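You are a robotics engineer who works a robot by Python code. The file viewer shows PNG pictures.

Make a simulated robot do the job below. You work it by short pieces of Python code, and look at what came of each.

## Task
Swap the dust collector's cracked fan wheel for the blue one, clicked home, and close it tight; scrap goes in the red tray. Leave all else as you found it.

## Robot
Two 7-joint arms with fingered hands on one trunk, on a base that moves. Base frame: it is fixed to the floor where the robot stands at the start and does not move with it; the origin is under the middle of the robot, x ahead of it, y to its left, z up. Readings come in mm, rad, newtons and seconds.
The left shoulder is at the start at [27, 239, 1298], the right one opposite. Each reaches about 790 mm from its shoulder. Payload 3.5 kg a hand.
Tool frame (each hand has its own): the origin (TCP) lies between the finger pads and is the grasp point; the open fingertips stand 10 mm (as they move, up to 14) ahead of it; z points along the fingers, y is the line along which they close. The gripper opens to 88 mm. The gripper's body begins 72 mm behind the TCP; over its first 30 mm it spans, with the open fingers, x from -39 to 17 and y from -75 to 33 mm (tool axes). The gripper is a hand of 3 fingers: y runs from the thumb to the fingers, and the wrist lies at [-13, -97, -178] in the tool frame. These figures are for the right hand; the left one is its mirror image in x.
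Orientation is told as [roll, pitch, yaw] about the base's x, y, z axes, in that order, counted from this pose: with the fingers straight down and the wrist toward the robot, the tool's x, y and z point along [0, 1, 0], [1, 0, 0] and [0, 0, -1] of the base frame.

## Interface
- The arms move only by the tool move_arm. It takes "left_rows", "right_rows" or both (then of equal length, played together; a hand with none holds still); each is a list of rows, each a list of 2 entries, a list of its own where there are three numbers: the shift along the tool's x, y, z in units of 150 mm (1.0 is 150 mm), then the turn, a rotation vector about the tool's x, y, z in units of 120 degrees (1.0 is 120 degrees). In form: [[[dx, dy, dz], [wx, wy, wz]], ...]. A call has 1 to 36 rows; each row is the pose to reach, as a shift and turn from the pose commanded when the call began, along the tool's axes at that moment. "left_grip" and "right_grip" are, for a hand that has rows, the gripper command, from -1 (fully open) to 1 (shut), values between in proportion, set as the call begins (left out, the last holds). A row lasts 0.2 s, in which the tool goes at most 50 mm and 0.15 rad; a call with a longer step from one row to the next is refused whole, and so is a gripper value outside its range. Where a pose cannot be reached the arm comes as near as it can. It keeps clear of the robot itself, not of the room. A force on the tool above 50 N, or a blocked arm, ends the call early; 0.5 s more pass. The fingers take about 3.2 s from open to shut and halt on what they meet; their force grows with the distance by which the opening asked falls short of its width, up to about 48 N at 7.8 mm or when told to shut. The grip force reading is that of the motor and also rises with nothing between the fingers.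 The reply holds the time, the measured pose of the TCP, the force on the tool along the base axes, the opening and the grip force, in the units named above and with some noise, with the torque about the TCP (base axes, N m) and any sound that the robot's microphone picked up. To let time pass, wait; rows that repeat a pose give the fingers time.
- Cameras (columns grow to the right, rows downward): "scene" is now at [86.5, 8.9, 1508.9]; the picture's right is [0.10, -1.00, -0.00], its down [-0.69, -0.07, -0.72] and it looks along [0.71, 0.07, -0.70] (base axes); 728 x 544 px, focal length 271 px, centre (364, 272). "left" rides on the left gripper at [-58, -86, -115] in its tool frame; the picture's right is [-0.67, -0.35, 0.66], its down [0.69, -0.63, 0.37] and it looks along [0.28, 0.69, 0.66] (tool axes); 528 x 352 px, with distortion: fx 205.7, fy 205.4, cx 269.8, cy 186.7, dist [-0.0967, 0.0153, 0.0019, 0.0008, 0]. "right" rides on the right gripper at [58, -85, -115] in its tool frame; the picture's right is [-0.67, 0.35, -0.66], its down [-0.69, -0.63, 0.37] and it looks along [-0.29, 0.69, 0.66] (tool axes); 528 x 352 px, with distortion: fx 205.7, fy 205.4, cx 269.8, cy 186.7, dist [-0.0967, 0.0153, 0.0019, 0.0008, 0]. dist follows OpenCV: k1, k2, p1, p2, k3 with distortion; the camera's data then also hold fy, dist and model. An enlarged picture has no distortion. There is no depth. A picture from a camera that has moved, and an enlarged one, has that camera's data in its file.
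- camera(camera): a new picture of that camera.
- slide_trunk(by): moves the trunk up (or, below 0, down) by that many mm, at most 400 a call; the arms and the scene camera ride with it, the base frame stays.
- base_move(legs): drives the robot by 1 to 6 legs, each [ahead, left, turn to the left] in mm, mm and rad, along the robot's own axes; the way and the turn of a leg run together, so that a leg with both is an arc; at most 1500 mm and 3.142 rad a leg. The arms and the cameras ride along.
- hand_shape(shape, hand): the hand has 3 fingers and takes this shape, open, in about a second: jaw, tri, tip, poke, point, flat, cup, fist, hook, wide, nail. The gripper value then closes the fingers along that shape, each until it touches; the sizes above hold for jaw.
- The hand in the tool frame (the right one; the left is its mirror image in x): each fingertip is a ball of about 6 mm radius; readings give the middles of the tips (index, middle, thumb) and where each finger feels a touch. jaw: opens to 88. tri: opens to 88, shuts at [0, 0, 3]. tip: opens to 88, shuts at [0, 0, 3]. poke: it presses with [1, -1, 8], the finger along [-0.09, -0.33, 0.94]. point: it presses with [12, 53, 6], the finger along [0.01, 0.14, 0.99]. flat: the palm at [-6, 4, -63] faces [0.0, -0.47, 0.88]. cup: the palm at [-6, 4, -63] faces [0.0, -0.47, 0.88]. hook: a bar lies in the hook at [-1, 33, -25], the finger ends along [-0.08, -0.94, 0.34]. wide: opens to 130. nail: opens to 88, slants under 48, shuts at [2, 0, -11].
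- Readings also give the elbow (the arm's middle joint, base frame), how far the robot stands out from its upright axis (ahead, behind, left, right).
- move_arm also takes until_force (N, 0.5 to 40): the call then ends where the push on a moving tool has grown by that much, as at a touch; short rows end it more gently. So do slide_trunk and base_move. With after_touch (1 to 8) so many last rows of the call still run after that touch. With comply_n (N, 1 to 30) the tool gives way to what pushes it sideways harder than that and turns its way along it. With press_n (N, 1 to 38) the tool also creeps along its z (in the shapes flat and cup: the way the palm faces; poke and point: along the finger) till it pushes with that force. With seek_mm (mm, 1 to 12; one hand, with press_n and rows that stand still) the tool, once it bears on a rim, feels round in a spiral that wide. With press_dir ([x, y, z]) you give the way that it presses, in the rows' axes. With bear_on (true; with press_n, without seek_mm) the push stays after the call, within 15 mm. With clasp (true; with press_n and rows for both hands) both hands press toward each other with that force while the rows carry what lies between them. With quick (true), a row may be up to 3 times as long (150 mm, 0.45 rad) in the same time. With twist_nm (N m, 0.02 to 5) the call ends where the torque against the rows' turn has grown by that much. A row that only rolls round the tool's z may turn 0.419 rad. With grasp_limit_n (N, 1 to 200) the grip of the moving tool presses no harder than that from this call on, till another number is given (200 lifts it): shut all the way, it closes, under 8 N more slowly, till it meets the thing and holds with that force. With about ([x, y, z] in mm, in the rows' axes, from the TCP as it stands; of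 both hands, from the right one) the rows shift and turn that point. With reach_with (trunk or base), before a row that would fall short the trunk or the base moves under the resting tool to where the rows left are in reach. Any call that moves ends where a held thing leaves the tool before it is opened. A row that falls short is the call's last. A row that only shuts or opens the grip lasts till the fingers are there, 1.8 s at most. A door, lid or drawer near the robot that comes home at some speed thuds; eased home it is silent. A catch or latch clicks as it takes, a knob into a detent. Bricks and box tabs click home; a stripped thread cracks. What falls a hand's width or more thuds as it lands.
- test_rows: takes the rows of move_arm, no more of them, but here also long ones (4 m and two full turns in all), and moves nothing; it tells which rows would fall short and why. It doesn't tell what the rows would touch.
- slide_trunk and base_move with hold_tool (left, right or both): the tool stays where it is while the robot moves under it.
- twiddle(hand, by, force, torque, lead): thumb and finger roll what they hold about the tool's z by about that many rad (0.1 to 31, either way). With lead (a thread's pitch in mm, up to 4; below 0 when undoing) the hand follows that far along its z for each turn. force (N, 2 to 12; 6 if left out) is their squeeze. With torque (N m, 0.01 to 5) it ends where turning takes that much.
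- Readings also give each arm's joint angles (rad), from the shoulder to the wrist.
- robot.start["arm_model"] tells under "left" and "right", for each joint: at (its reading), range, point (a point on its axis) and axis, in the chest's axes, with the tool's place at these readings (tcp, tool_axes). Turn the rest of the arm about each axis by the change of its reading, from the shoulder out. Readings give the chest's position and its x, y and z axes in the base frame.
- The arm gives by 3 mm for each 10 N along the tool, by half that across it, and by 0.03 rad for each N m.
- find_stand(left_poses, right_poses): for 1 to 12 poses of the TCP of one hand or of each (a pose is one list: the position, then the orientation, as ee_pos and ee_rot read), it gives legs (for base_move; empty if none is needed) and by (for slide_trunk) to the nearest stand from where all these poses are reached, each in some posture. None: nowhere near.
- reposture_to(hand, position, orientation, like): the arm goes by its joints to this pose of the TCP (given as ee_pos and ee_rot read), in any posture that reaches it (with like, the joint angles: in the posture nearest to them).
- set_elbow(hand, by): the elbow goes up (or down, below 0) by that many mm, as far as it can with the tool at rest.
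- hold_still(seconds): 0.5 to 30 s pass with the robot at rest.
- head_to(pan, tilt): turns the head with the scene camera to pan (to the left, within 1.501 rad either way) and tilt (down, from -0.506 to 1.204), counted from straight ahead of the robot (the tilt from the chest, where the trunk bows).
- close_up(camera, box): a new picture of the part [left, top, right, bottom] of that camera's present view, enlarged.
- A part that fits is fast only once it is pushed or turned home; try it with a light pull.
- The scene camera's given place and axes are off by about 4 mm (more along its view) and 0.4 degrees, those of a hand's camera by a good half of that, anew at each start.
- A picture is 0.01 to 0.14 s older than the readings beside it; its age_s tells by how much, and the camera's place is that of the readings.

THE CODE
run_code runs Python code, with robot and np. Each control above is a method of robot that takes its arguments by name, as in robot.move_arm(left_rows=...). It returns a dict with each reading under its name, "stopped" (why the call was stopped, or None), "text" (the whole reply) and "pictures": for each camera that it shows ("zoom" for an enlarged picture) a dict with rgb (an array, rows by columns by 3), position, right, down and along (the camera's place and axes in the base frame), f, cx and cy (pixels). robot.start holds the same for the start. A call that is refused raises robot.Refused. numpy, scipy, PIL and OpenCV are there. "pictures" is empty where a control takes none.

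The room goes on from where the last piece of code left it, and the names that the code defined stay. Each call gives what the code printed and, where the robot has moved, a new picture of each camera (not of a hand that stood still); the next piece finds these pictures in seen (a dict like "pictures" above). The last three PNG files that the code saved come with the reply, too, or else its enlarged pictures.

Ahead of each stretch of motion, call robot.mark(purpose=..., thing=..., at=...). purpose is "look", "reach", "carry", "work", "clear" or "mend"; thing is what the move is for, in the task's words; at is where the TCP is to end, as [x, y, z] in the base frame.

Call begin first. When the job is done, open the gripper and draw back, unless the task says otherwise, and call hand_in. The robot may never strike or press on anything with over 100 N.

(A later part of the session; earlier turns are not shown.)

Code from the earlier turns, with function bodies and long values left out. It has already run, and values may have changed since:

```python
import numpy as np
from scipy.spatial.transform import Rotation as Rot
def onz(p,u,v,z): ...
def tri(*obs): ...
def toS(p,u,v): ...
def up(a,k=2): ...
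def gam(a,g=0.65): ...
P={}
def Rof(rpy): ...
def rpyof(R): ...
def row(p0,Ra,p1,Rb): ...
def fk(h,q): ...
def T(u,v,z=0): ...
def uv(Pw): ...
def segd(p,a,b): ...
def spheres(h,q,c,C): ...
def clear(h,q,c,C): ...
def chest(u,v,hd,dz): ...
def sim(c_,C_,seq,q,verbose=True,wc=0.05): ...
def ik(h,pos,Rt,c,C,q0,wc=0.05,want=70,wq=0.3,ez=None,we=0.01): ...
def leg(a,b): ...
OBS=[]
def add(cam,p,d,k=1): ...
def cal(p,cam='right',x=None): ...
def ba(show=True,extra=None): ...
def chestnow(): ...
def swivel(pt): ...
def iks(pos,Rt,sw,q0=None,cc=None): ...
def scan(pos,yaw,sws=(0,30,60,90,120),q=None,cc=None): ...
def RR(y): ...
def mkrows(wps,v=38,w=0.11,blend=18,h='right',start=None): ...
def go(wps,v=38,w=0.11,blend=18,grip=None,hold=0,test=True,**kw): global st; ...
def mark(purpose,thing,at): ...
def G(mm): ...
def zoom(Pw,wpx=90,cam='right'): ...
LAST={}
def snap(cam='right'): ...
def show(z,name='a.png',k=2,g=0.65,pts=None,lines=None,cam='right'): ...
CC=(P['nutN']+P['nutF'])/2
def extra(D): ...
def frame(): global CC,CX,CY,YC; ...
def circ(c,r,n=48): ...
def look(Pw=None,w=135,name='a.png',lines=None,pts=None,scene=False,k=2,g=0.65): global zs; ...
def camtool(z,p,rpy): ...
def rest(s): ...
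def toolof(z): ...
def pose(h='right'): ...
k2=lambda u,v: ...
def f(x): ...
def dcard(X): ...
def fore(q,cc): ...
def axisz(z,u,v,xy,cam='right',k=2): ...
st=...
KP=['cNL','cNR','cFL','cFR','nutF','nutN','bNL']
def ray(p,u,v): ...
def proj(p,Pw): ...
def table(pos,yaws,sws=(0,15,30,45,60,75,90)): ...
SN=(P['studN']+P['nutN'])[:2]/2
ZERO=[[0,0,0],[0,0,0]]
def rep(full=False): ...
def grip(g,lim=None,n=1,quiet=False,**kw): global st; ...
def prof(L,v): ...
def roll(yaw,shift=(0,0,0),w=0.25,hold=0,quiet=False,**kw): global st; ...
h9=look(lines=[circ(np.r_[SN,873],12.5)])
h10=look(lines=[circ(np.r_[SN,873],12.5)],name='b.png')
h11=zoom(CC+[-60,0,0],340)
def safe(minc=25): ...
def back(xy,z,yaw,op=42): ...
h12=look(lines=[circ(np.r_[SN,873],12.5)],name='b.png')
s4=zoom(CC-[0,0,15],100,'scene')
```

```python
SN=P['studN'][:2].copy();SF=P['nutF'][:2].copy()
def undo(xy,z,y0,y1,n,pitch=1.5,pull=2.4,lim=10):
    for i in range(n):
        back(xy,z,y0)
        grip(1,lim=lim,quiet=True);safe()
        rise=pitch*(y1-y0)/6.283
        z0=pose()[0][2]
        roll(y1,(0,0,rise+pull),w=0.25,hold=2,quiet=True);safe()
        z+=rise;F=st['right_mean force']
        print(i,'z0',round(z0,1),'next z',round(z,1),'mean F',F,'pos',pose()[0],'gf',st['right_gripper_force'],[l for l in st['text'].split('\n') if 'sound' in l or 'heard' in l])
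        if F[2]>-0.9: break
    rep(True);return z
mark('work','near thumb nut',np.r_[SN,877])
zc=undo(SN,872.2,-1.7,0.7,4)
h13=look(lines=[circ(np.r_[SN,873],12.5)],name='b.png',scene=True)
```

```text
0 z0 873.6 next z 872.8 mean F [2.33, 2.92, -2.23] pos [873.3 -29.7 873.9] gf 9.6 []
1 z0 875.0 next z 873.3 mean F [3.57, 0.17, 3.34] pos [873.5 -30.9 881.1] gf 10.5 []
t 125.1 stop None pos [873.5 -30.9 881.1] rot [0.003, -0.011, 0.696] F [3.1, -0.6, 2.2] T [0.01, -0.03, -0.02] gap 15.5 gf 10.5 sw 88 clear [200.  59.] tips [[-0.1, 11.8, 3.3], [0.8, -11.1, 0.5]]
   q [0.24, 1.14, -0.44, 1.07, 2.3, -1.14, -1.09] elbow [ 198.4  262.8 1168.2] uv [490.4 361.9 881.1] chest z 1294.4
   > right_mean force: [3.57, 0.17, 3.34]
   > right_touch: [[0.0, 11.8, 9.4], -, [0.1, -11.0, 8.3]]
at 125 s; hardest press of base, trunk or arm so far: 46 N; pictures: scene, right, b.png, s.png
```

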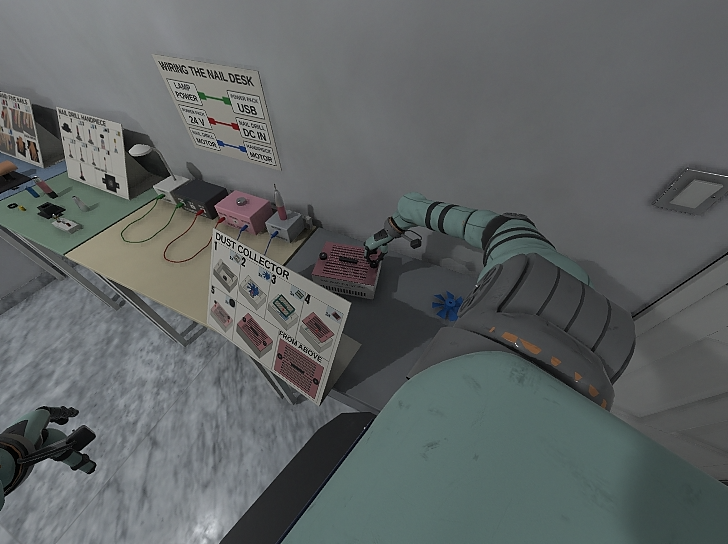

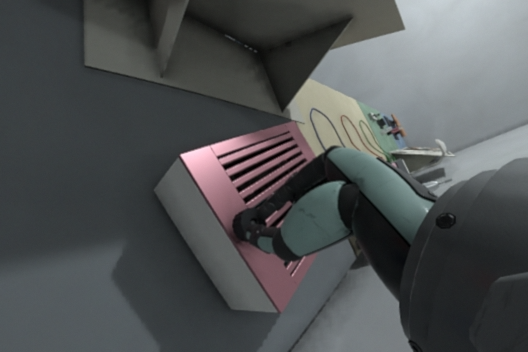

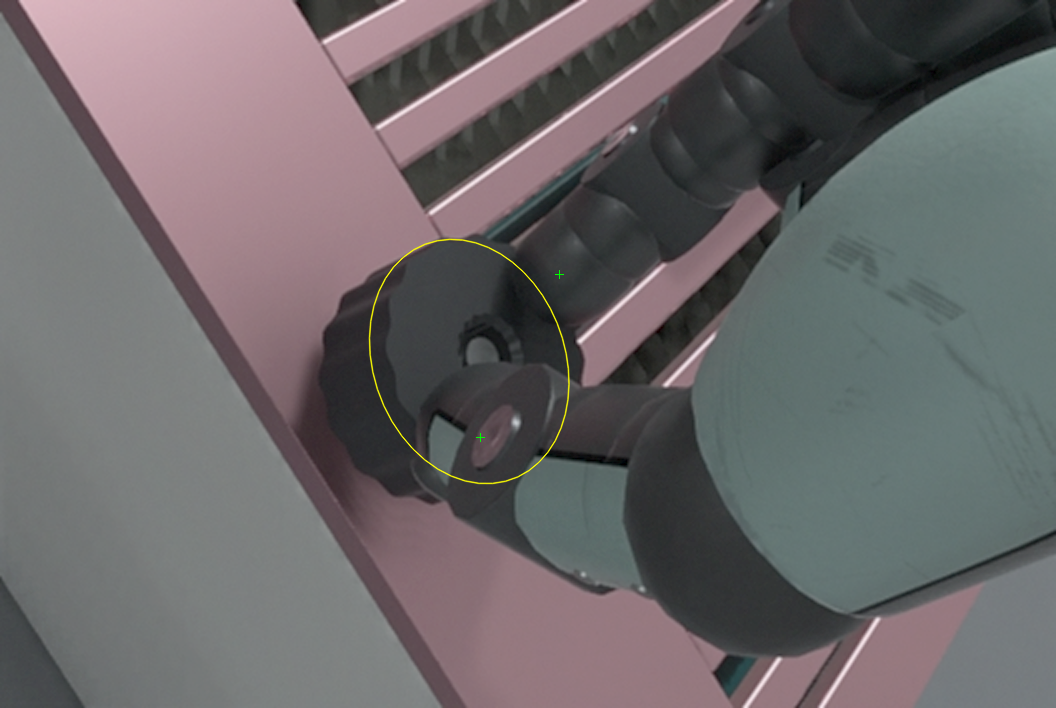

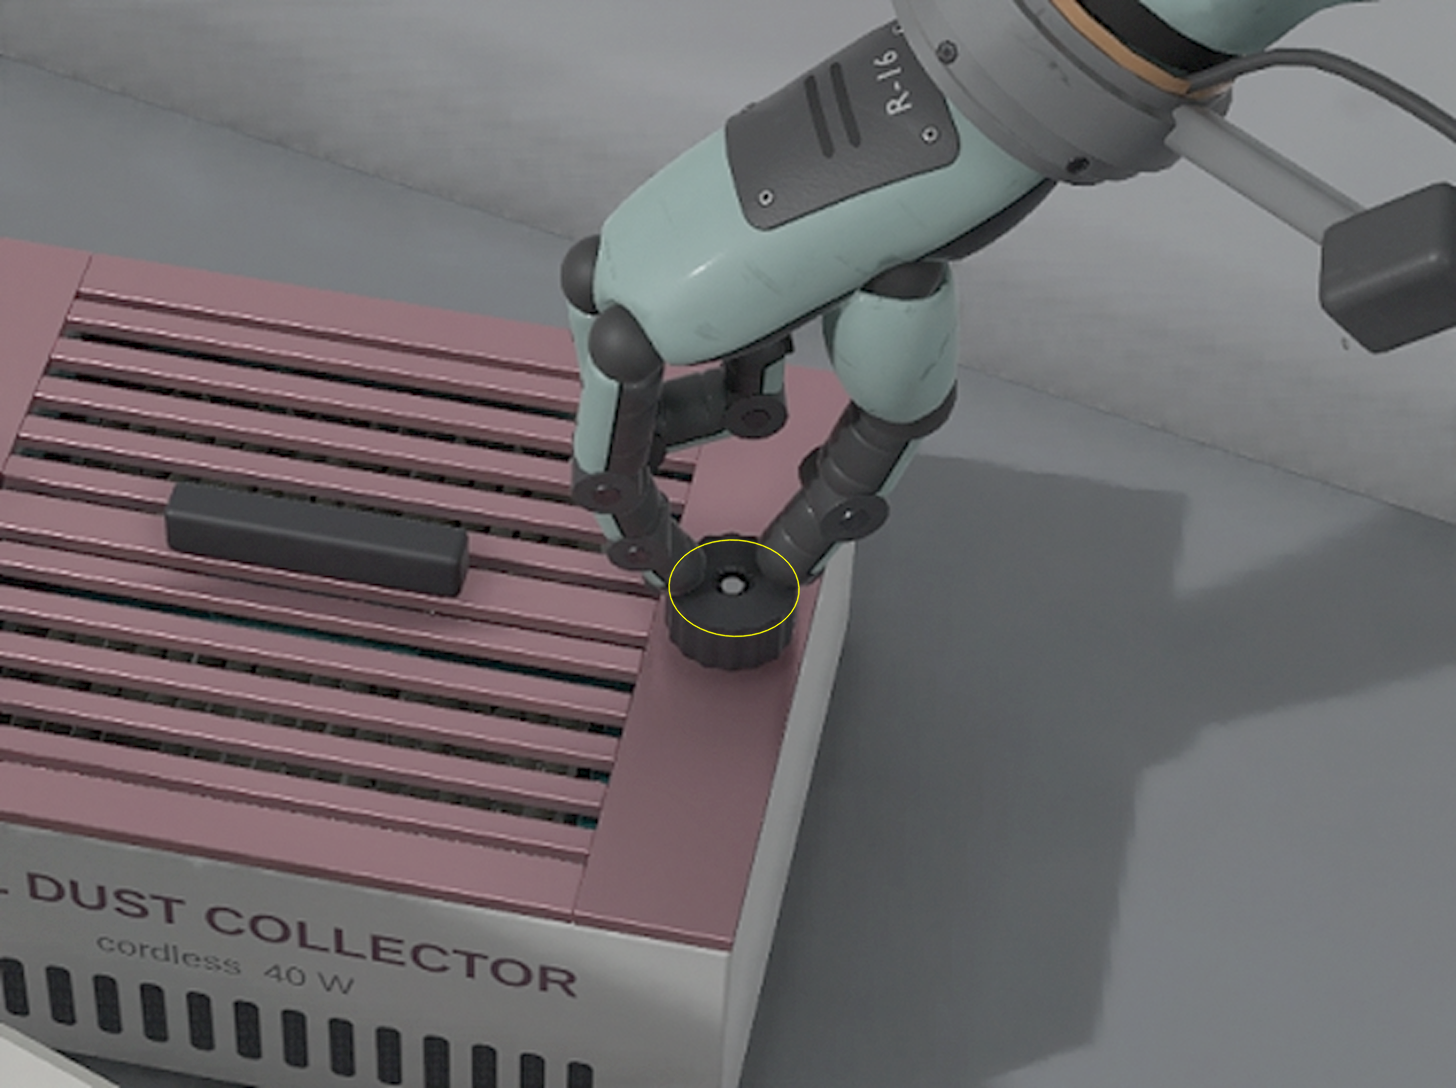

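```python
print(st['right_ee_pos'],axisz(h13,489,357,SN),axisz(h12,554,366,SN),axisz(zs,732,581,SN,'scene'))
CMD=[None,None];LOG=[]
def meas():
    p,R=toolof(snap());p2=np.array(st['right_ee_pos'])
    return 0.7*p+0.3*p2,R
def resync(): CMD[0],CMD[1]=meas()
def mv(rows,free=True,**kw):
    global st
    st=robot.move_arm(right_rows=rows,**kw)
    pm,Rm=meas()
    if st['stopped'] or any(k in kw for k in('press_n','comply_n')): CMD[0],CMD[1]=pm,Rm
    else:
        CMD[0]=CMD[0]+CMD[1]@np.array(rows[-1][0])*150;CMD[1]=CMD[1]@Rot.from_rotvec(np.array(rows[-1][1])*np.radians(120)).as_matrix()
        LOG.append((st['time'],rpyof(Rm)[2],toolof(LAST['right'])[0]-CMD[0],np.array(st['right_ee_pos'])-CMD[0],Rot.from_matrix(Rm@CMD[1].T).as_rotvec()*1000,free))
        if free:
            g=0.25 if np.linalg.norm(rows[-1][0])*150<100 else 0.4
            CMD[0]=CMD[0]+g*(pm-CMD[0]);CMD[1]=Rot.from_rotvec(0.2*Rot.from_matrix(Rm@CMD[1].T).as_rotvec()).as_matrix()@CMD[1]
    return st
def grip(g,lim=None,n=1,quiet=False,free=False,**kw):
    if lim: kw['grasp_limit_n']=lim
    mv([ZERO]*n,free=free,right_grip=g,**kw)
    if not quiet: rep()
def roll(yaw,shift=(0,0,0),w=0.25,hold=0,quiet=False,free=True,tail=None,level=False,**kw):
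    p,R=CMD;d=-(yaw-rpyof(R)[2]);s=R.T@np.array(shift,float)
    rows=[[list(map(float,s*t/150)),[0,0,float(d*t/np.radians(120))]] for t in prof(abs(d),w)]
    if level: rows[-1][1]=row(p,R,p,Rof([0,0,yaw]))[1]
    if tail is not None: rows.append([list(map(float,(s+R.T@np.array(tail,float))/150)),rows[-1][1]])
    mv(rows+[rows[-1]]*hold,free=free,**kw)
    if not quiet: rep()
def go(wps,v=38,w=0.11,blend=18,grip=None,hold=0,test=True,free=True,**kw):
    rows=mkrows(wps,v,w,blend,start=tuple(CMD));rows+=[rows[-1]]*hold
    if test:
        t=robot.test_rows(right_rows=rows)['text']
        if not t.startswith('every row'): raise RuntimeError(t)
    if grip is not None: kw['right_grip']=grip
    mv(rows,free=free,**kw);rep();return st
def back(xy,z,yaw,op=42):
    grip(G(op),quiet=True,free=True);safe()
    roll(yaw,np.r_[xy,z]-CMD[0],w=0.3,quiet=True,level=True);safe()
def undo(xy,z,y0,y1,n,pitch=1.0,pull=2.0,lim=10,first=True):
    for i in range(n):
        if first or i: back(xy,z,y0)
        grip(1,lim=lim,quiet=True);safe()
        rise=pitch*(y1-y0)/6.283
        z0=meas()[0][2]
        roll(y1,(0,0,rise),w=0.25,hold=2 if pull else 0,tail=(0,0,pull) if pull else None,quiet=True,free=False);safe()
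        z+=rise;F=st['right_mean force'] if pull else st['right_contact_force']
        print(i,'z0',round(z0,1),'next z',round(z,1),'F',F,'pos',meas()[0],'gap',st['right_finger_gap'],st.get('right_touch'),[l for l in st['text'].split('\n') if 'sound' in l or 'heard' in l])
        if pull and F[2]>-0.9: break
    rep(True);return z
resync()
mark('mend','near thumb nut',np.r_[SN,870.8])
st=robot.move_arm(right_rows=[ZERO],right_grip=G(42));resync();rep()
roll(-1.7,np.r_[SN,870.6]-CMD[0],w=0.3,level=True);safe()
mark('work','near thumb nut',np.r_[SN,874])
zc=undo(SN,870.6,-1.7,0.7,3,first=False)
for l in LOG: print(*l)
h14=look(lines=[circ(np.r_[SN,873],12.5)],name='b.png',scene=True)
```

```text
[872.9, -32.7, 880.6] [872.6 -29.9 875.2] [872.5 -29.6 875.1] [872.8 -29.1 874.8]
t 126.5 stop None pos [873.6 -31.2 881.1] rot [0.004, -0.01, 0.696] F [0.3, 0.2, 0.0] T [0.02, 0.0, 0.0] gap 41.4 gf 0.1 sw 88 clear [200.  59.] tips [[0.0, 27.1, 2.7], [-0.3, -28.4, 2.2]]
   > right_mean force: [0.85, 0.44, 0.16]
t 129.2 stop None pos [870.7 -28.1 868.5] rot [0.003, -0.01, -1.702] F [0.3, -0.2, 0.7] T [0.0, -0.01, 0.02] gap 42.6 gf 0.0 sw 46 clear [101. 107.] tips [[0.0, 27.1, 2.7], [-0.3, -28.4, 2.2]]
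   > right_touch: [-, -, [1.3, -30.9, 9.2]]
0 z0 867.9 next z 871.0 F [6.32, -0.96, -1.33] pos [872.1 -29.5 868.6] gap 17.3 [[0.1, 11.9, 4.0], None, [0.2, -11.3, 2.3]] []
1 z0 868.7 next z 871.4 F [-0.55, 5.07, -0.43] pos [871.6 -28.3 872.2] gap 18.3 [[0.5, 11.4, 3.7], None, [-0.1, -12.5, 1.5]] []
t 143.9 stop None pos [871.8 -27.8 872.6] rot [-0.004, 0.001, 0.699] F [-0.4, 5.2, 0.9] T [0.04, 0.0, 0.02] gap 18.3 gf 10.2 sw 89 clear [192.  64.] tips [[-0.3, 14.6, 3.2], [-0.2, -16.6, 2.1]]
   q [0.25, 1.14, -0.48, 1.07, 2.3, -1.11, -1.11] elbow [ 197.3  263.4 1169.8] uv [489.2 358.6 872.6] chest z 1294.3
   > right_mean force: [-0.55, 5.07, -0.43]
   > right_touch: [[0.5, 11.4, 3.7], -, [-0.1, -12.5, 1.5]]
129.2 -1.701709877490262 [-1.8  1.2 -2.1] [-0.2  0.3 -2.6] [-10.5  -1.4  -1.7] True
131.1 -1.7019618566384356 [-2.5 -0.8 -2. ] [-1.4 -1.7 -2.4] [-8.   1.7 -1.6] False
134.3 0.6971798504792719 [-0.1 -0.1 -3.9] [ 0.2 -1.1 -3.7] [-0.4  3.6 -2.8] False
136.2 0.6999583951827811 [-0.5  1.6 -2.7] [-1.5  0.7 -3.2] [-2.5  6.3 -0.1] True
138.8 -1.6970858484794213 [-1.2 -0.3 -0.1] [-1.5 -1.2 -0.7] [-5.   3.5  2.9] True
140.7 -1.6975683620951525 [ 0.8  1.4 -2.1] [-0.8 -0.4 -2.4] [-4.9  3.4  1.8] False
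143.9 0.6994571423369271 [-0.4  1.6 -0.7] [-1.   0.2 -2. ] [-2.5 -2.2 -0.5] False
at 144 s; hardest press of base, trunk or arm so far: 46 N; pictures: scene, right, b.png, s.png
```

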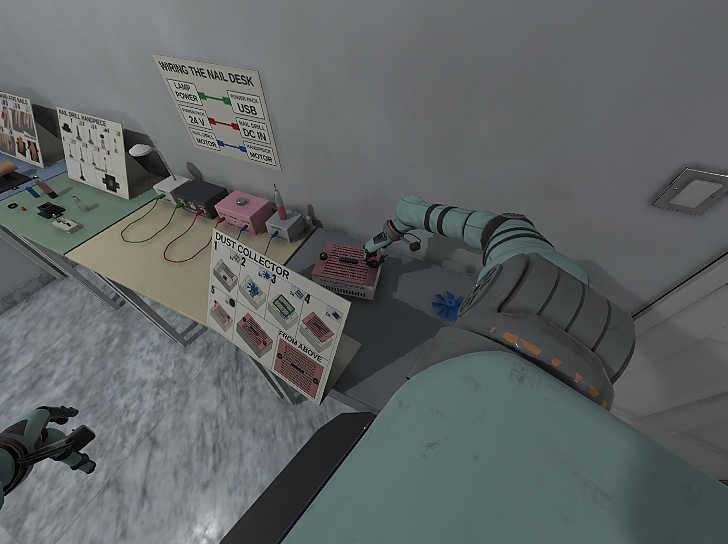

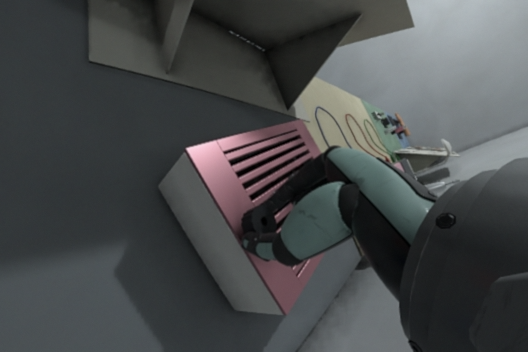

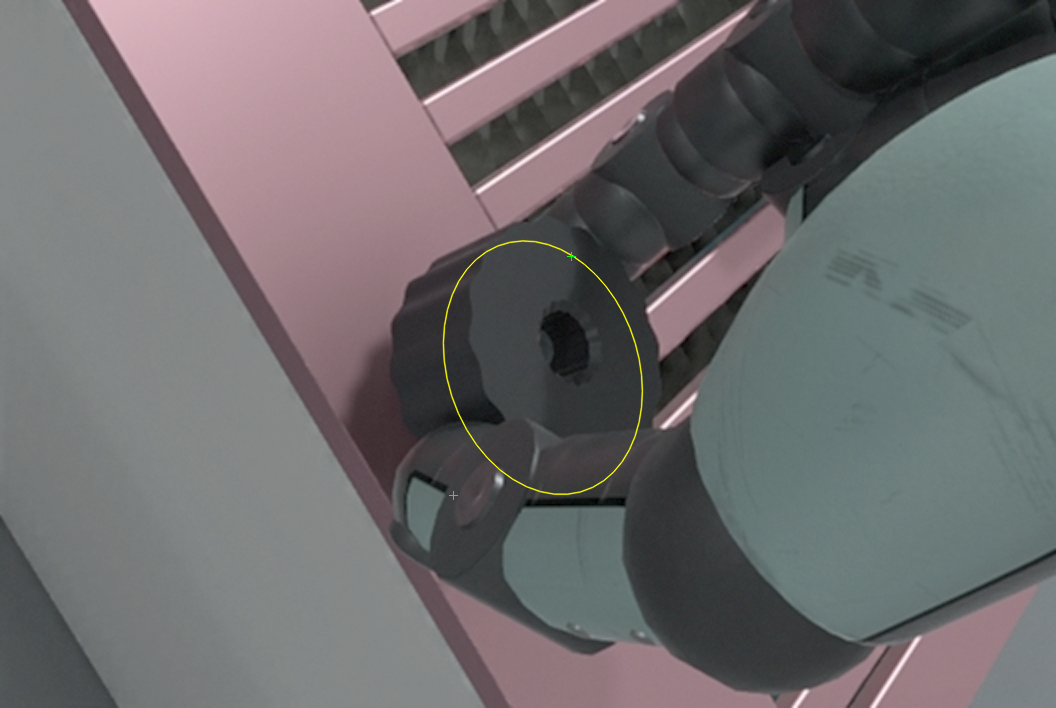

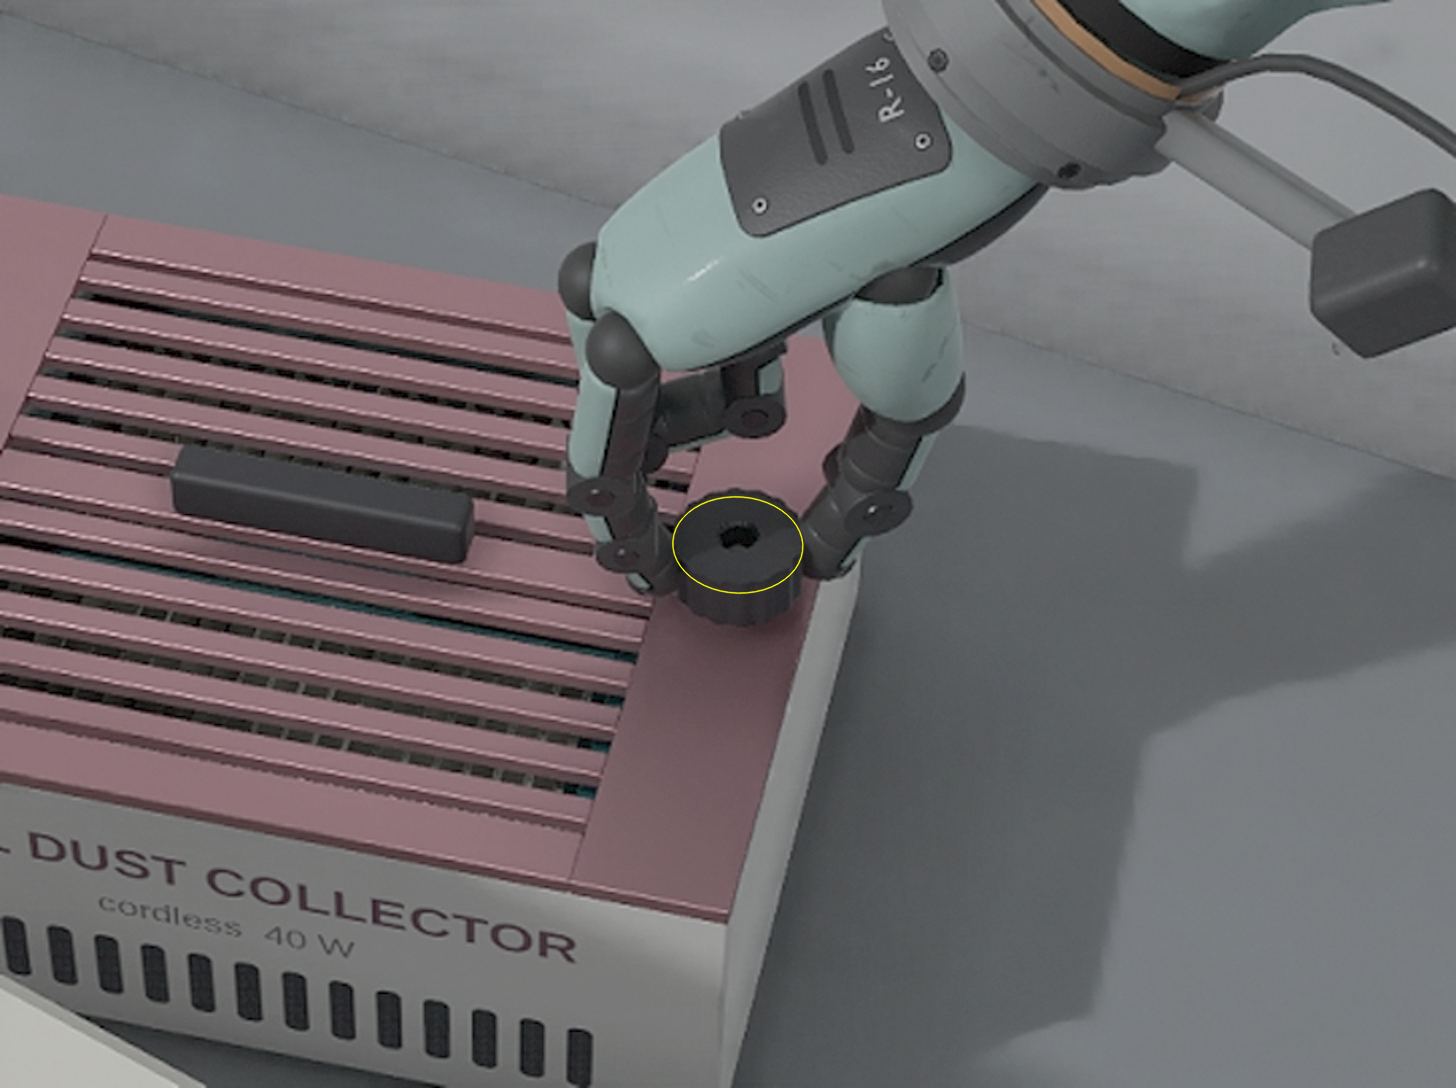

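```python
print(axisz(h14,569,341,SN))
mark('work','near thumb nut',np.r_[SN,879])
go([(CMD[0]+[0,1.3,4.5],None)],v=2,hold=2,until_force=3.5,free=False)
h15=look(lines=[circ(np.r_[SN,873],12.5)],name='b.png',scene=True)
```

```text
[872.4 -28.  877. ]
t 145.6 stop None pos [871.3 -27.  876.7] rot [-0.001, 0.001, 0.7] F [1.1, 2.6, -0.8] T [0.03, -0.03, 0.0] gap 19.7 gf 9.6 sw 90 clear [194.  65.] tips [[1.2, 14.3, 3.7], [-0.2, -16.6, 2.1]]
   > right_mean force: [0.56, 3.47, -1.09]
   > right_touch: [[1.0, 10.6, 3.6], -, [-0.4, -13.0, 1.8]]
at 146 s; hardest press of base, trunk or arm so far: 46 N; pictures: scene, right, b.png, s.png
```

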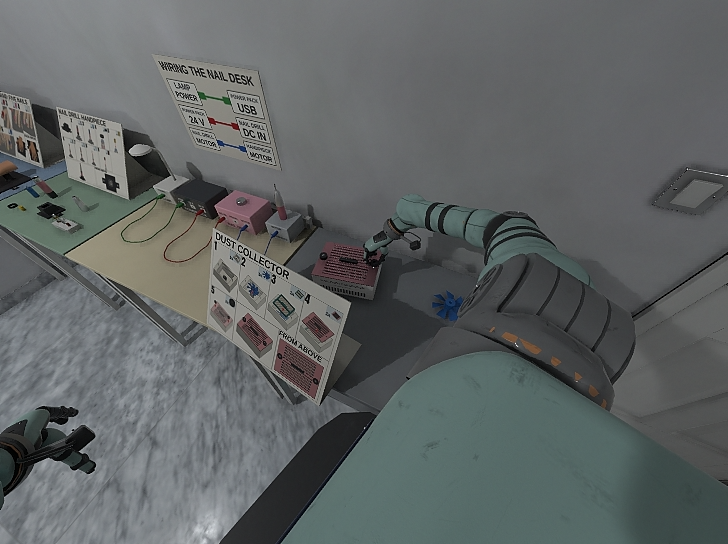

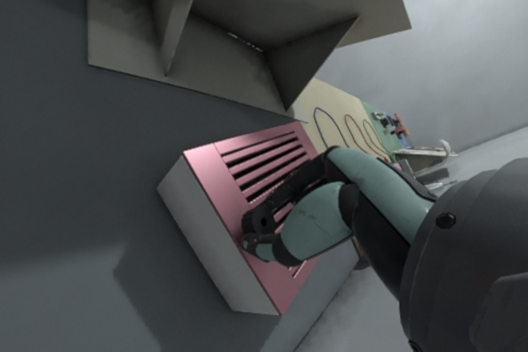

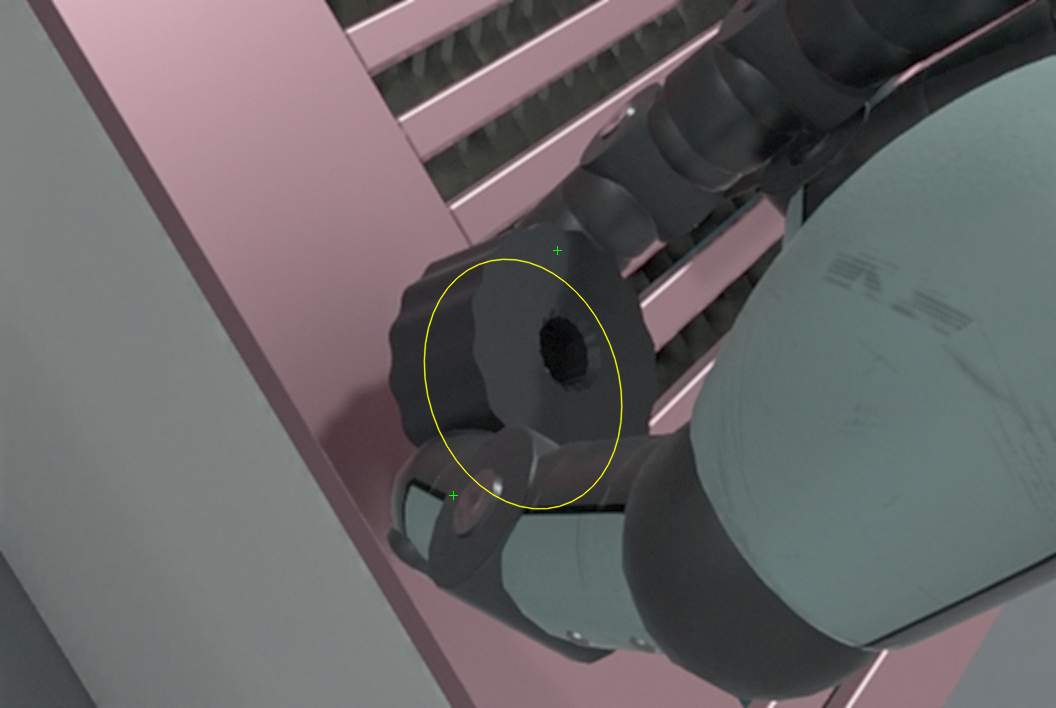

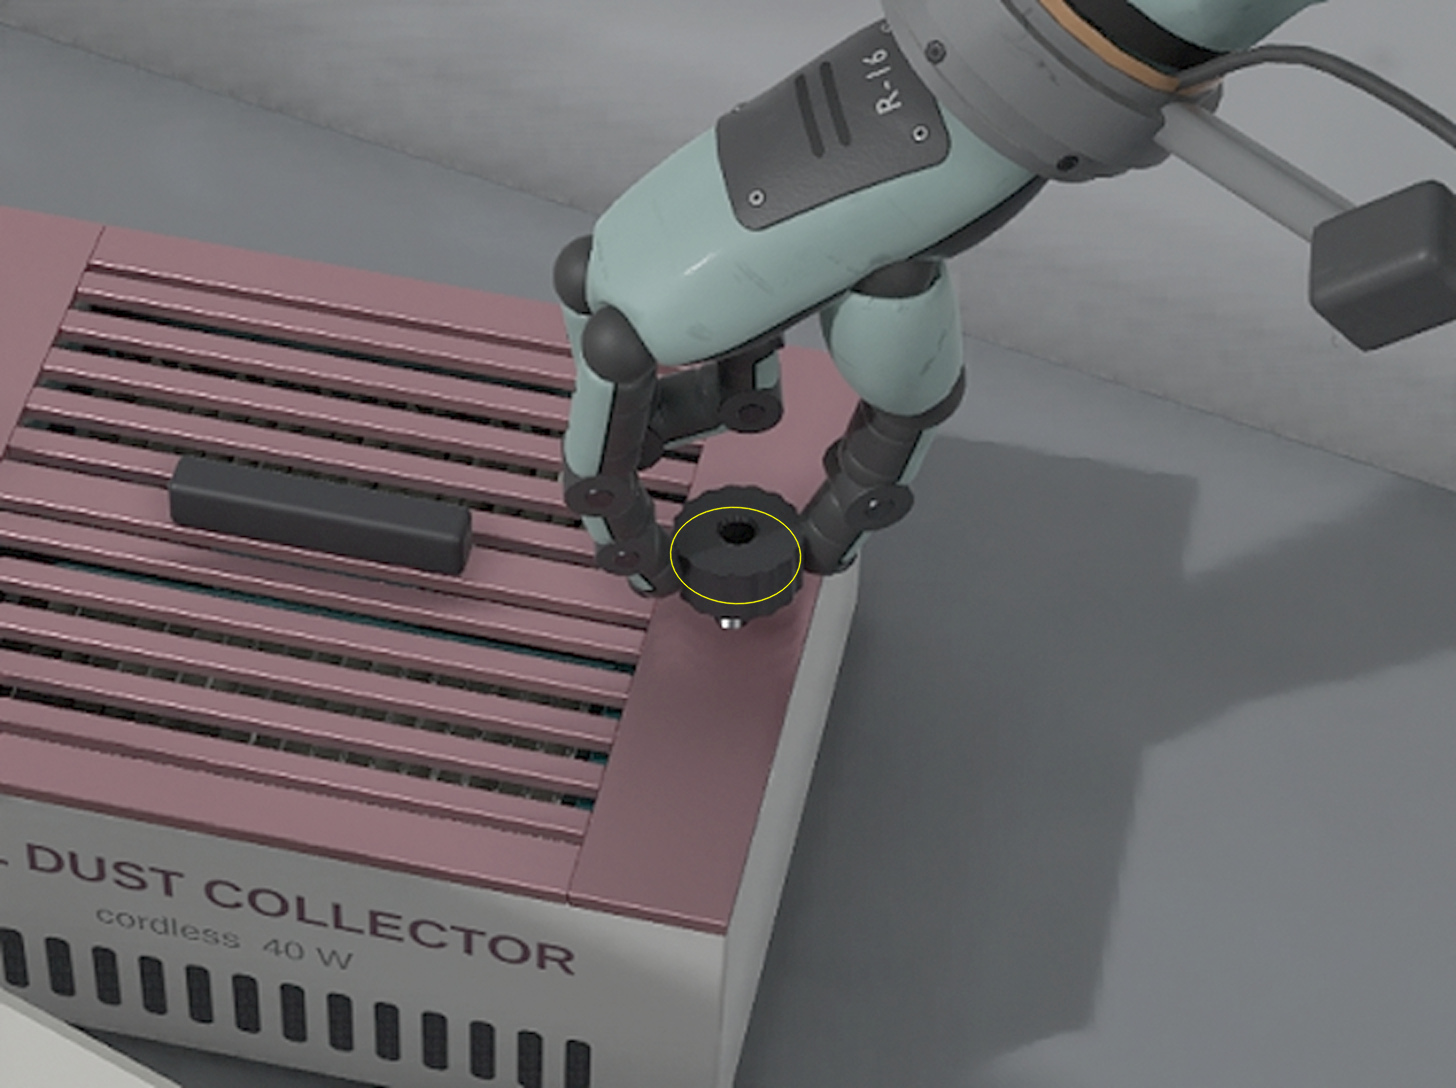

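```python
PN=T(395,270,794)
mark('carry','near thumb nut',PN)
c=CMD[0].copy()
go([(c+[0,1.0,14],None)],v=5,free=True)
go([(c+[-15,5,30],0.68),(PN+[0,0,95],0.4),(PN+[0,0,14],0.3)],v=32,blend=14)
go([(PN-[0,0,5],0.3)],v=3,until_force=2,free=False)
h16=look(name='b.png')
```

```text
t 146.9 stop None pos [871.2 -26.4 890.5] rot [-0.001, 0.003, 0.699] F [-0.2, 0.0, -0.3] T [-0.01, 0.01, 0.0] gap 21.5 gf 4.4 sw 91 clear [199.  65.] tips [[0.9, 14.0, 3.2], [-0.4, -18.8, 2.3]]
   > right_touch: [[-0.8, 10.5, 3.4], -, [0.2, -14.3, 1.8]]
t 149.1 stop None pos [763.7  42.8 807.6] rot [-0.004, -0.0, 0.3] F [0.3, 1.3, -0.5] T [0.03, -0.02, 0.01] gap 17.9 gf 4.4 sw 115 clear [116. 188.] tips [[0.2, 14.6, 3.9], [0.6, -17.7, 3.0]]
   > right_touch: [[0.0, 9.2, 3.4], -, [0.1, -13.7, 2.8]]
t 151.3 stop stopped in row 9 (right hand): the force on the tool changed by as much as was asked; the commanded pose now lies on the row's line, as far along as the tool got pos [764.6  45.1 791.1] rot [-0.003, -0.003, 0.299] F [0.1, 1.9, -0.4] T [-0.02, -0.01, -0.02] gap 19.2 gf 6.0 sw 112 clear [112. 187.] tips [[0.1, 13.4, 2.1], [0.4, -19.7, 2.1]]
   > right_touch: [[-0.6, 9.6, 3.9], -, [-0.3, -14.4, 3.2]]
   > stopped in row 9 (right hand): the force on the tool changed by as much as was asked; the commanded pose now lies on the row's line, as far along as the tool got
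at 151 s; hardest press of base, trunk or arm so far: 46 N; pictures: scene, right, b.png
```

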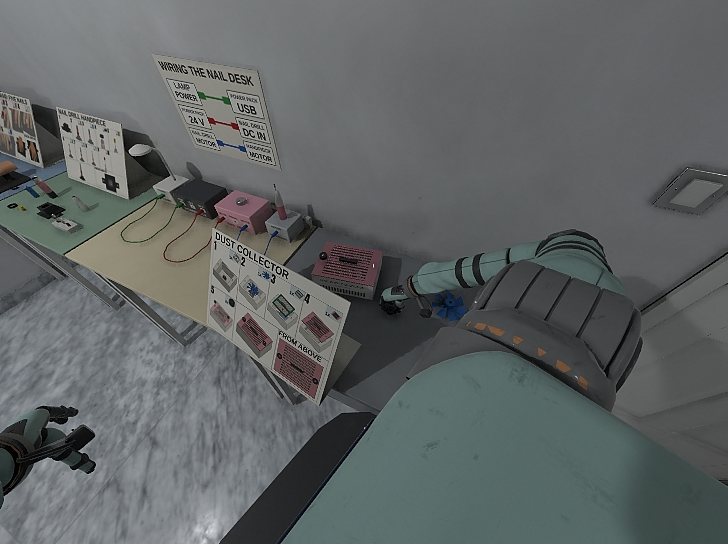

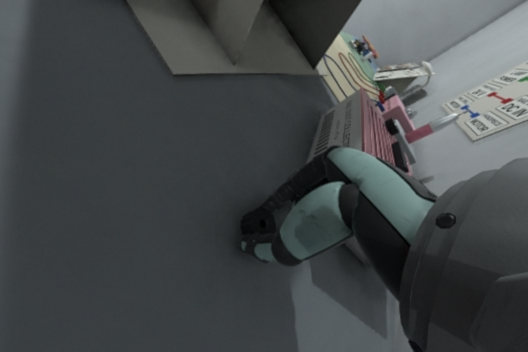

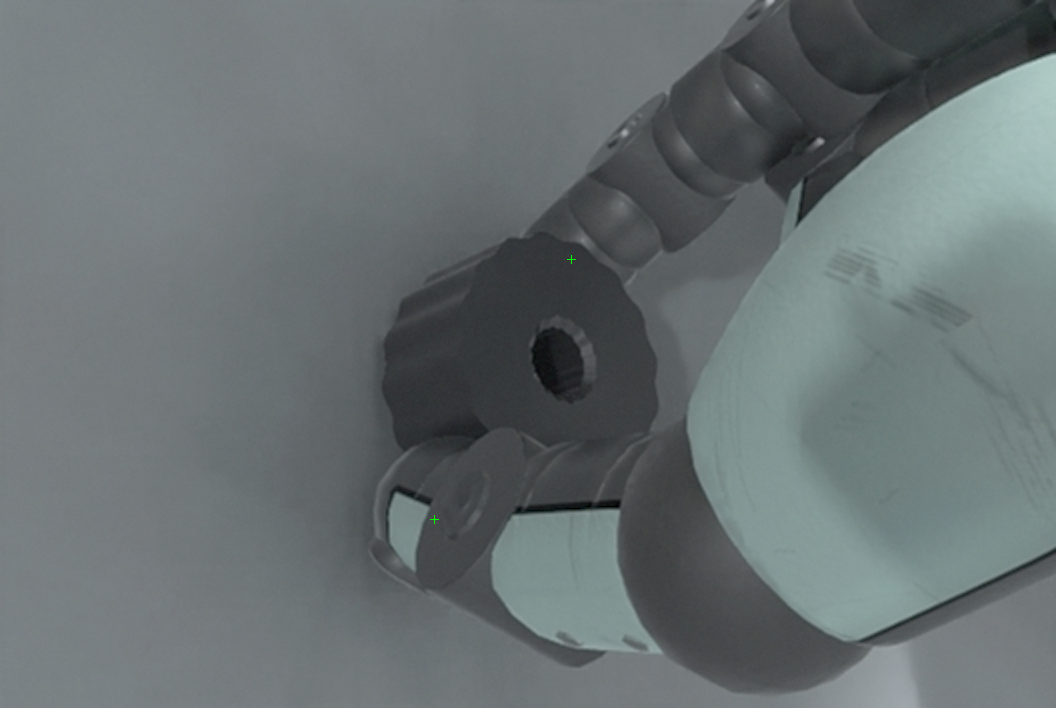

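```python
mark('clear','near thumb nut',CMD[0]+[0,0,60])
grip(G(42),free=True)
h17=look(name='c.png');pN_rel=CMD[0].copy()
tF=np.r_[SF,870.3]
mark('reach','far thumb nut',tF)
c=CMD[0].copy()
go([(c+[0,0,50],0.3),(c+[15,0,115],0.2),(tF+[-80,-10,55],-0.7),(tF+[0,0,30],-1.15)],blend=20);rep(True)
h18=look(P['nutF']+[0,0,12],lines=[circ(P['nutF'],12.5)],name='b.png',scene=True)
```

```text
t 152.9 stop None pos [764.5  45.2 791.1] rot [-0.003, -0.002, 0.298] F [-0.2, 0.2, -0.2] T [0.02, 0.03, 0.01] gap 42.8 gf 0.1 sw 112 clear [111. 188.] tips [[-0.4, 26.6, 2.7], [-0.8, -28.3, 2.9]]
   > right_mean force: [0.13, -0.09, -0.21]
t 157.4 stop None pos [1026.5   32.4  898.1] rot [-0.004, 0.002, -1.147] F [-0.4, 0.3, 0.1] T [0.01, 0.0, 0.03] gap 42.4 gf 0.1 sw 48 clear [ 65. 140.] tips [[-0.4, 26.6, 2.7], [-0.8, -28.3, 2.9]]
t 157.4 stop None pos [1026.5   32.4  898.1] rot [-0.004, 0.002, -1.147] F [-0.4, 0.3, 0.1] T [0.01, 0.0, 0.03] gap 42.4 gf 0.1 sw 48 clear [ 65. 140.] tips [[-0.4, 26.6, 2.7], [-0.8, -28.3, 2.9]]
   q [0.56, 0.63, -0.35, 1.18, 0.62, -1.62, 1.76] elbow [ 329.   184.2 1100.5] uv [651.8 324.8 898.1] chest z 1294.8
at 157 s; hardest press of base, trunk or arm so far: 46 N; pictures: scene, right, c.png, b.png, s.png
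```

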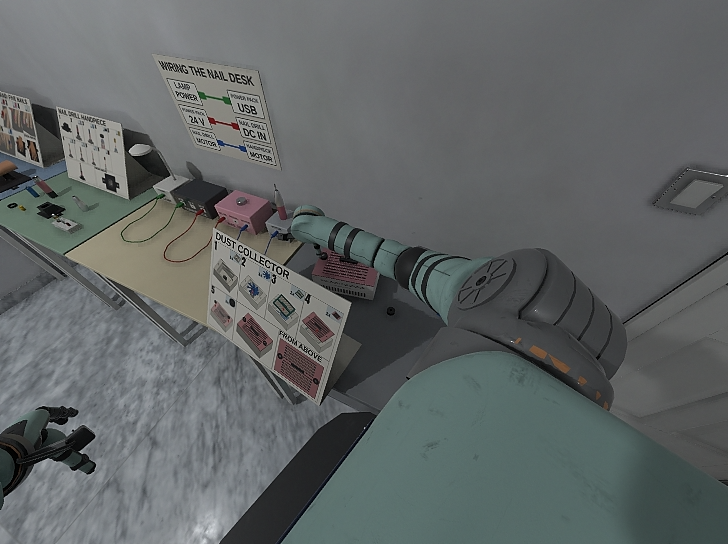

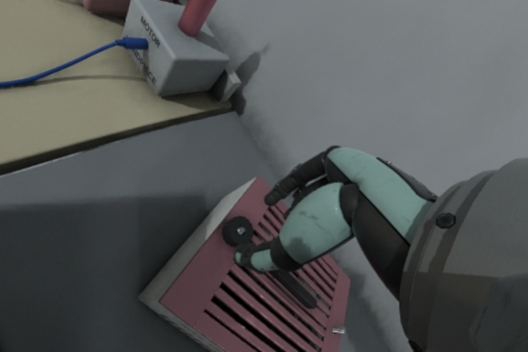

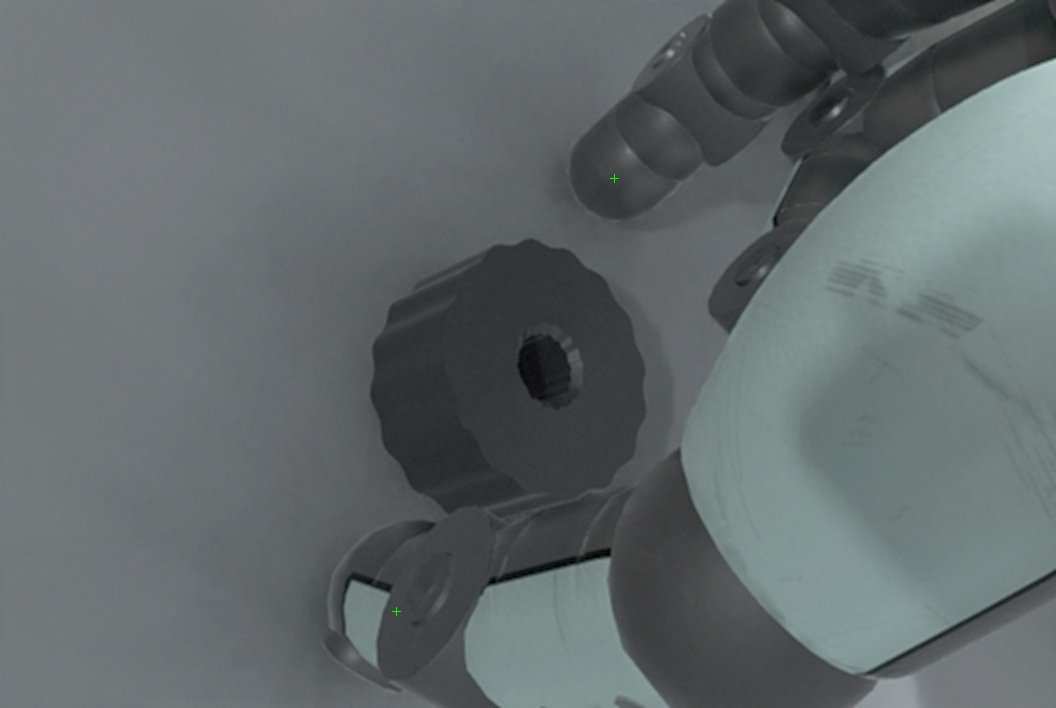

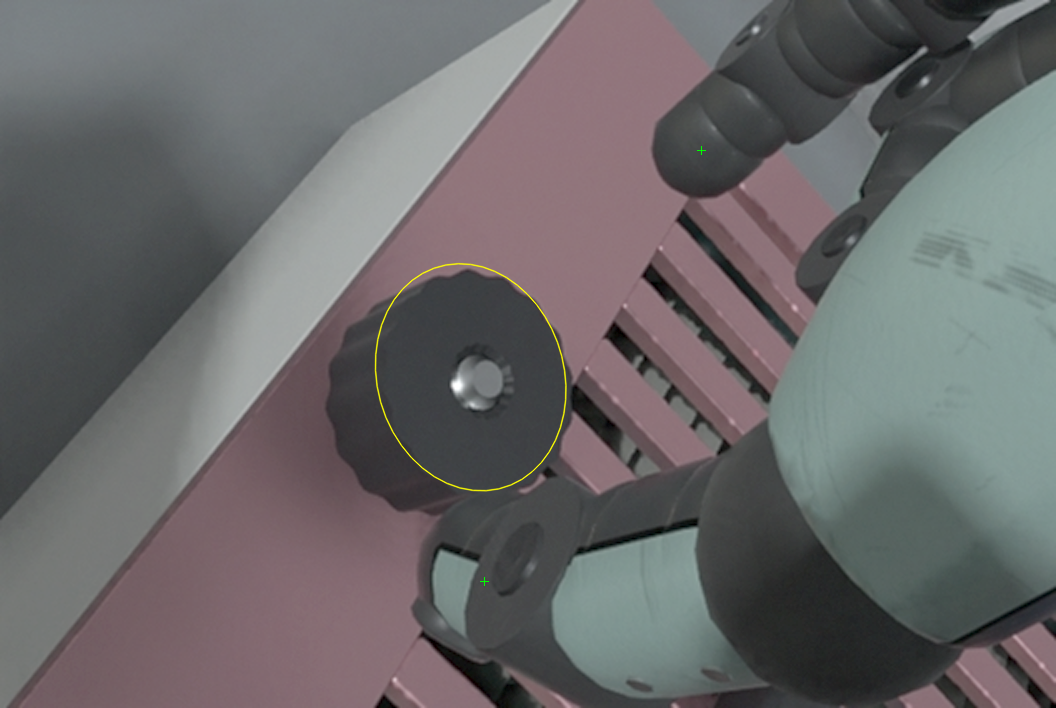

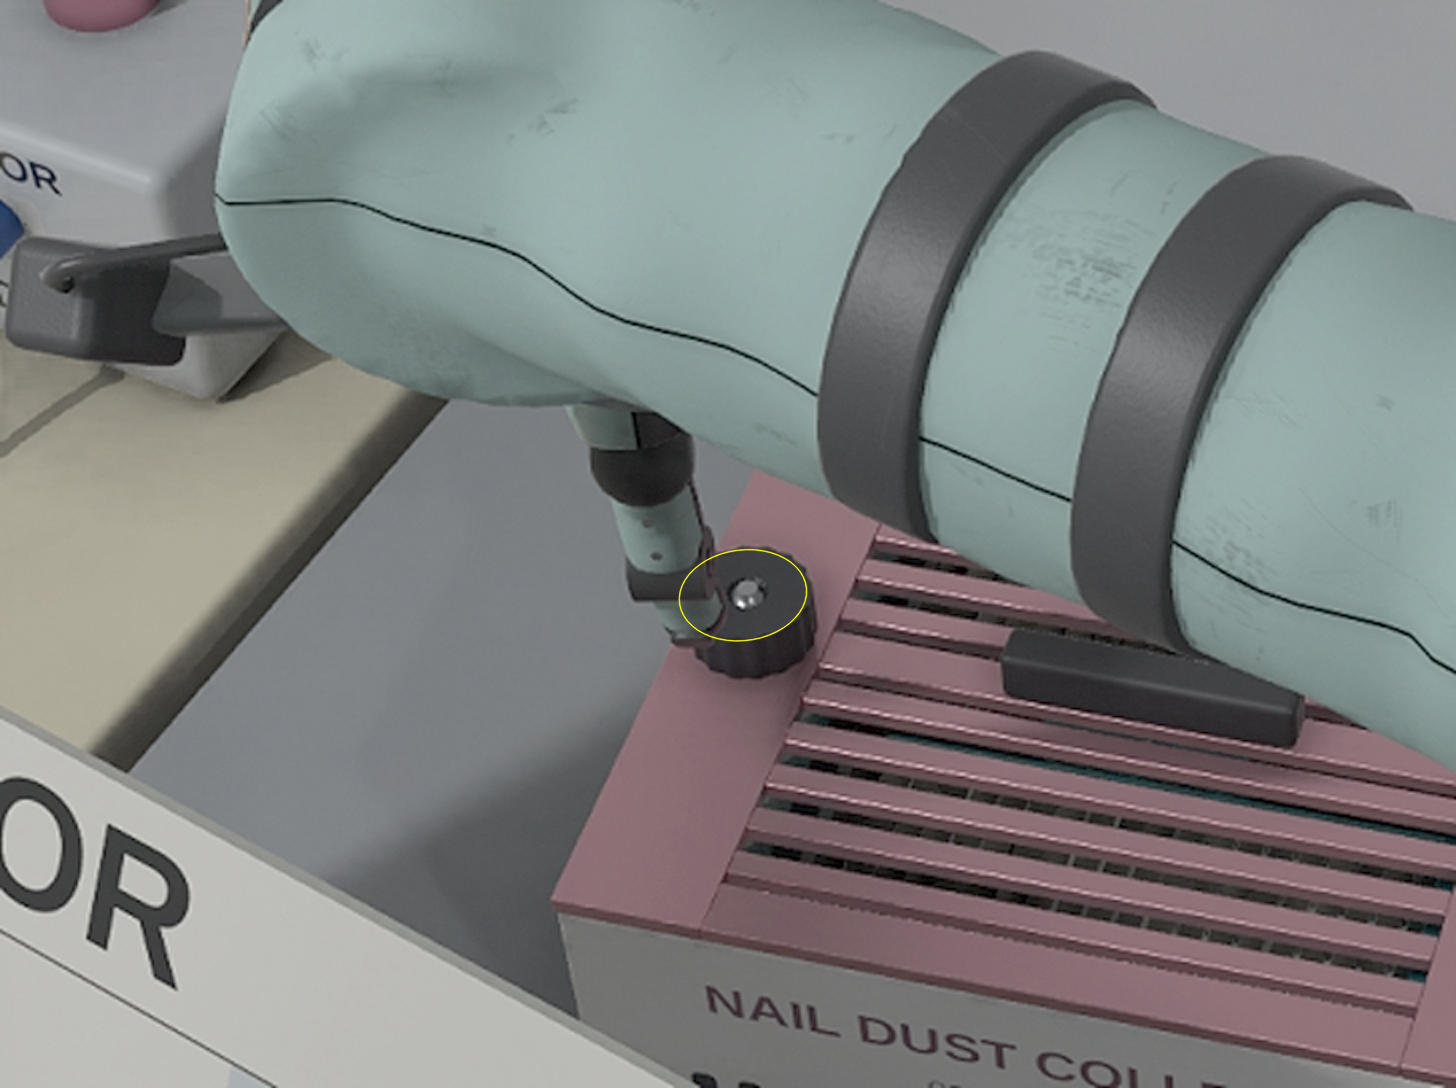

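```python
add('right',h18,{'nutF':(480,381),'studF':(487,378)},k=2);add('scene',zs,{'nutF':(748,593),'studF':(747,589)},k=2)
ba(show=False,extra=extra);frame();print(P['nutF'],P['studF'])
SF=(P['nutF']+P['studF'])[:2]/2
NUT1=onz(cal(h17),*k2(549,365),794.5);print('parked nut 1',NUT1)
tF=np.r_[SF,870.3]
go([(tF+[0,0,10],-1.38),(tF,-1.42)],v=10,blend=4);safe(35)
mark('work','far thumb nut',tF+[0,0,4])
zc=undo(SF,870.3,-1.42,0.38,2,pitch=1.35,pull=0,lim=14,first=False)
h19=look(lines=[circ(P['nutF'],12.5)],name='b.png',scene=True)
```

```text
{'scene': array([ 1.2,  1.8,  4.4,  0.4, -7.1,  3.8]), 'left': array([ 0.3, -3.4, -0.2,  5.1,  0.8,  1.9]), 'right': array([ 0.2,  0.7, -1.5, -2.4,  1. , -1.4])} [0.5 0.3 0.6 0.7 0.9 1. ]
size 195.18954975430796 148.18668337402448 165.03248239863265 yaws 0.3714965929524466 0.3692407163608738 0.37331727380148133 [949.4   0.5 859.9] [949.2   1.3 871.8]
[1026.1   31.4  871.8] [1026.    31.4  873.2]
parked nut 1 [762.   44.1 794.5]
t 159.1 stop None pos [1025.    33.   869.3] rot [-0.005, 0.006, -1.414] F [-0.3, 0.6, -0.6] T [0.01, 0.01, -0.02] gap 42.4 gf 0.2 sw 43 clear [ 51. 139.] tips [[-0.4, 26.6, 2.7], [-0.8, -28.3, 2.9]]
0 z0 868.0 next z 870.7 F [0.4, -2.1, -1.2] pos [1025.3   30.2  868.7] gap 19.0 [[-0.8, 13.6, 3.4], None, [-0.3, -11.2, 1.4]] []
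1 z0 869.5 next z 871.1 F [2.2, -0.6, 0.4] pos [1025.9   30.2  869.9] gap 18.5 [[-0.4, 11.9, 3.7], None, [-0.5, -12.0, 2.6]] []
t 171.1 stop None pos [1026.3   30.3  869.9] rot [-0.0, -0.003, 0.378] F [2.2, -0.6, 0.4] T [0.01, -0.04, -0.03] gap 18.5 gf 14.4 sw 73 clear [151. 123.] tips [[0.3, 15.3, 2.3], [-0.3, -15.7, 1.7]]
   q [0.63, 0.85, -0.6, 0.82, 1.86, -0.92, -0.65] elbow [ 321.   229.7 1146.9] uv [651.2 326.8 869.9] chest z 1295.1
   > right_touch: [[-0.4, 11.9, 3.7], -, [-0.5, -12.0, 2.6]]
at 171 s; hardest press of base, trunk or arm so far: 46 N; pictures: scene, right, b.png, s.png
```

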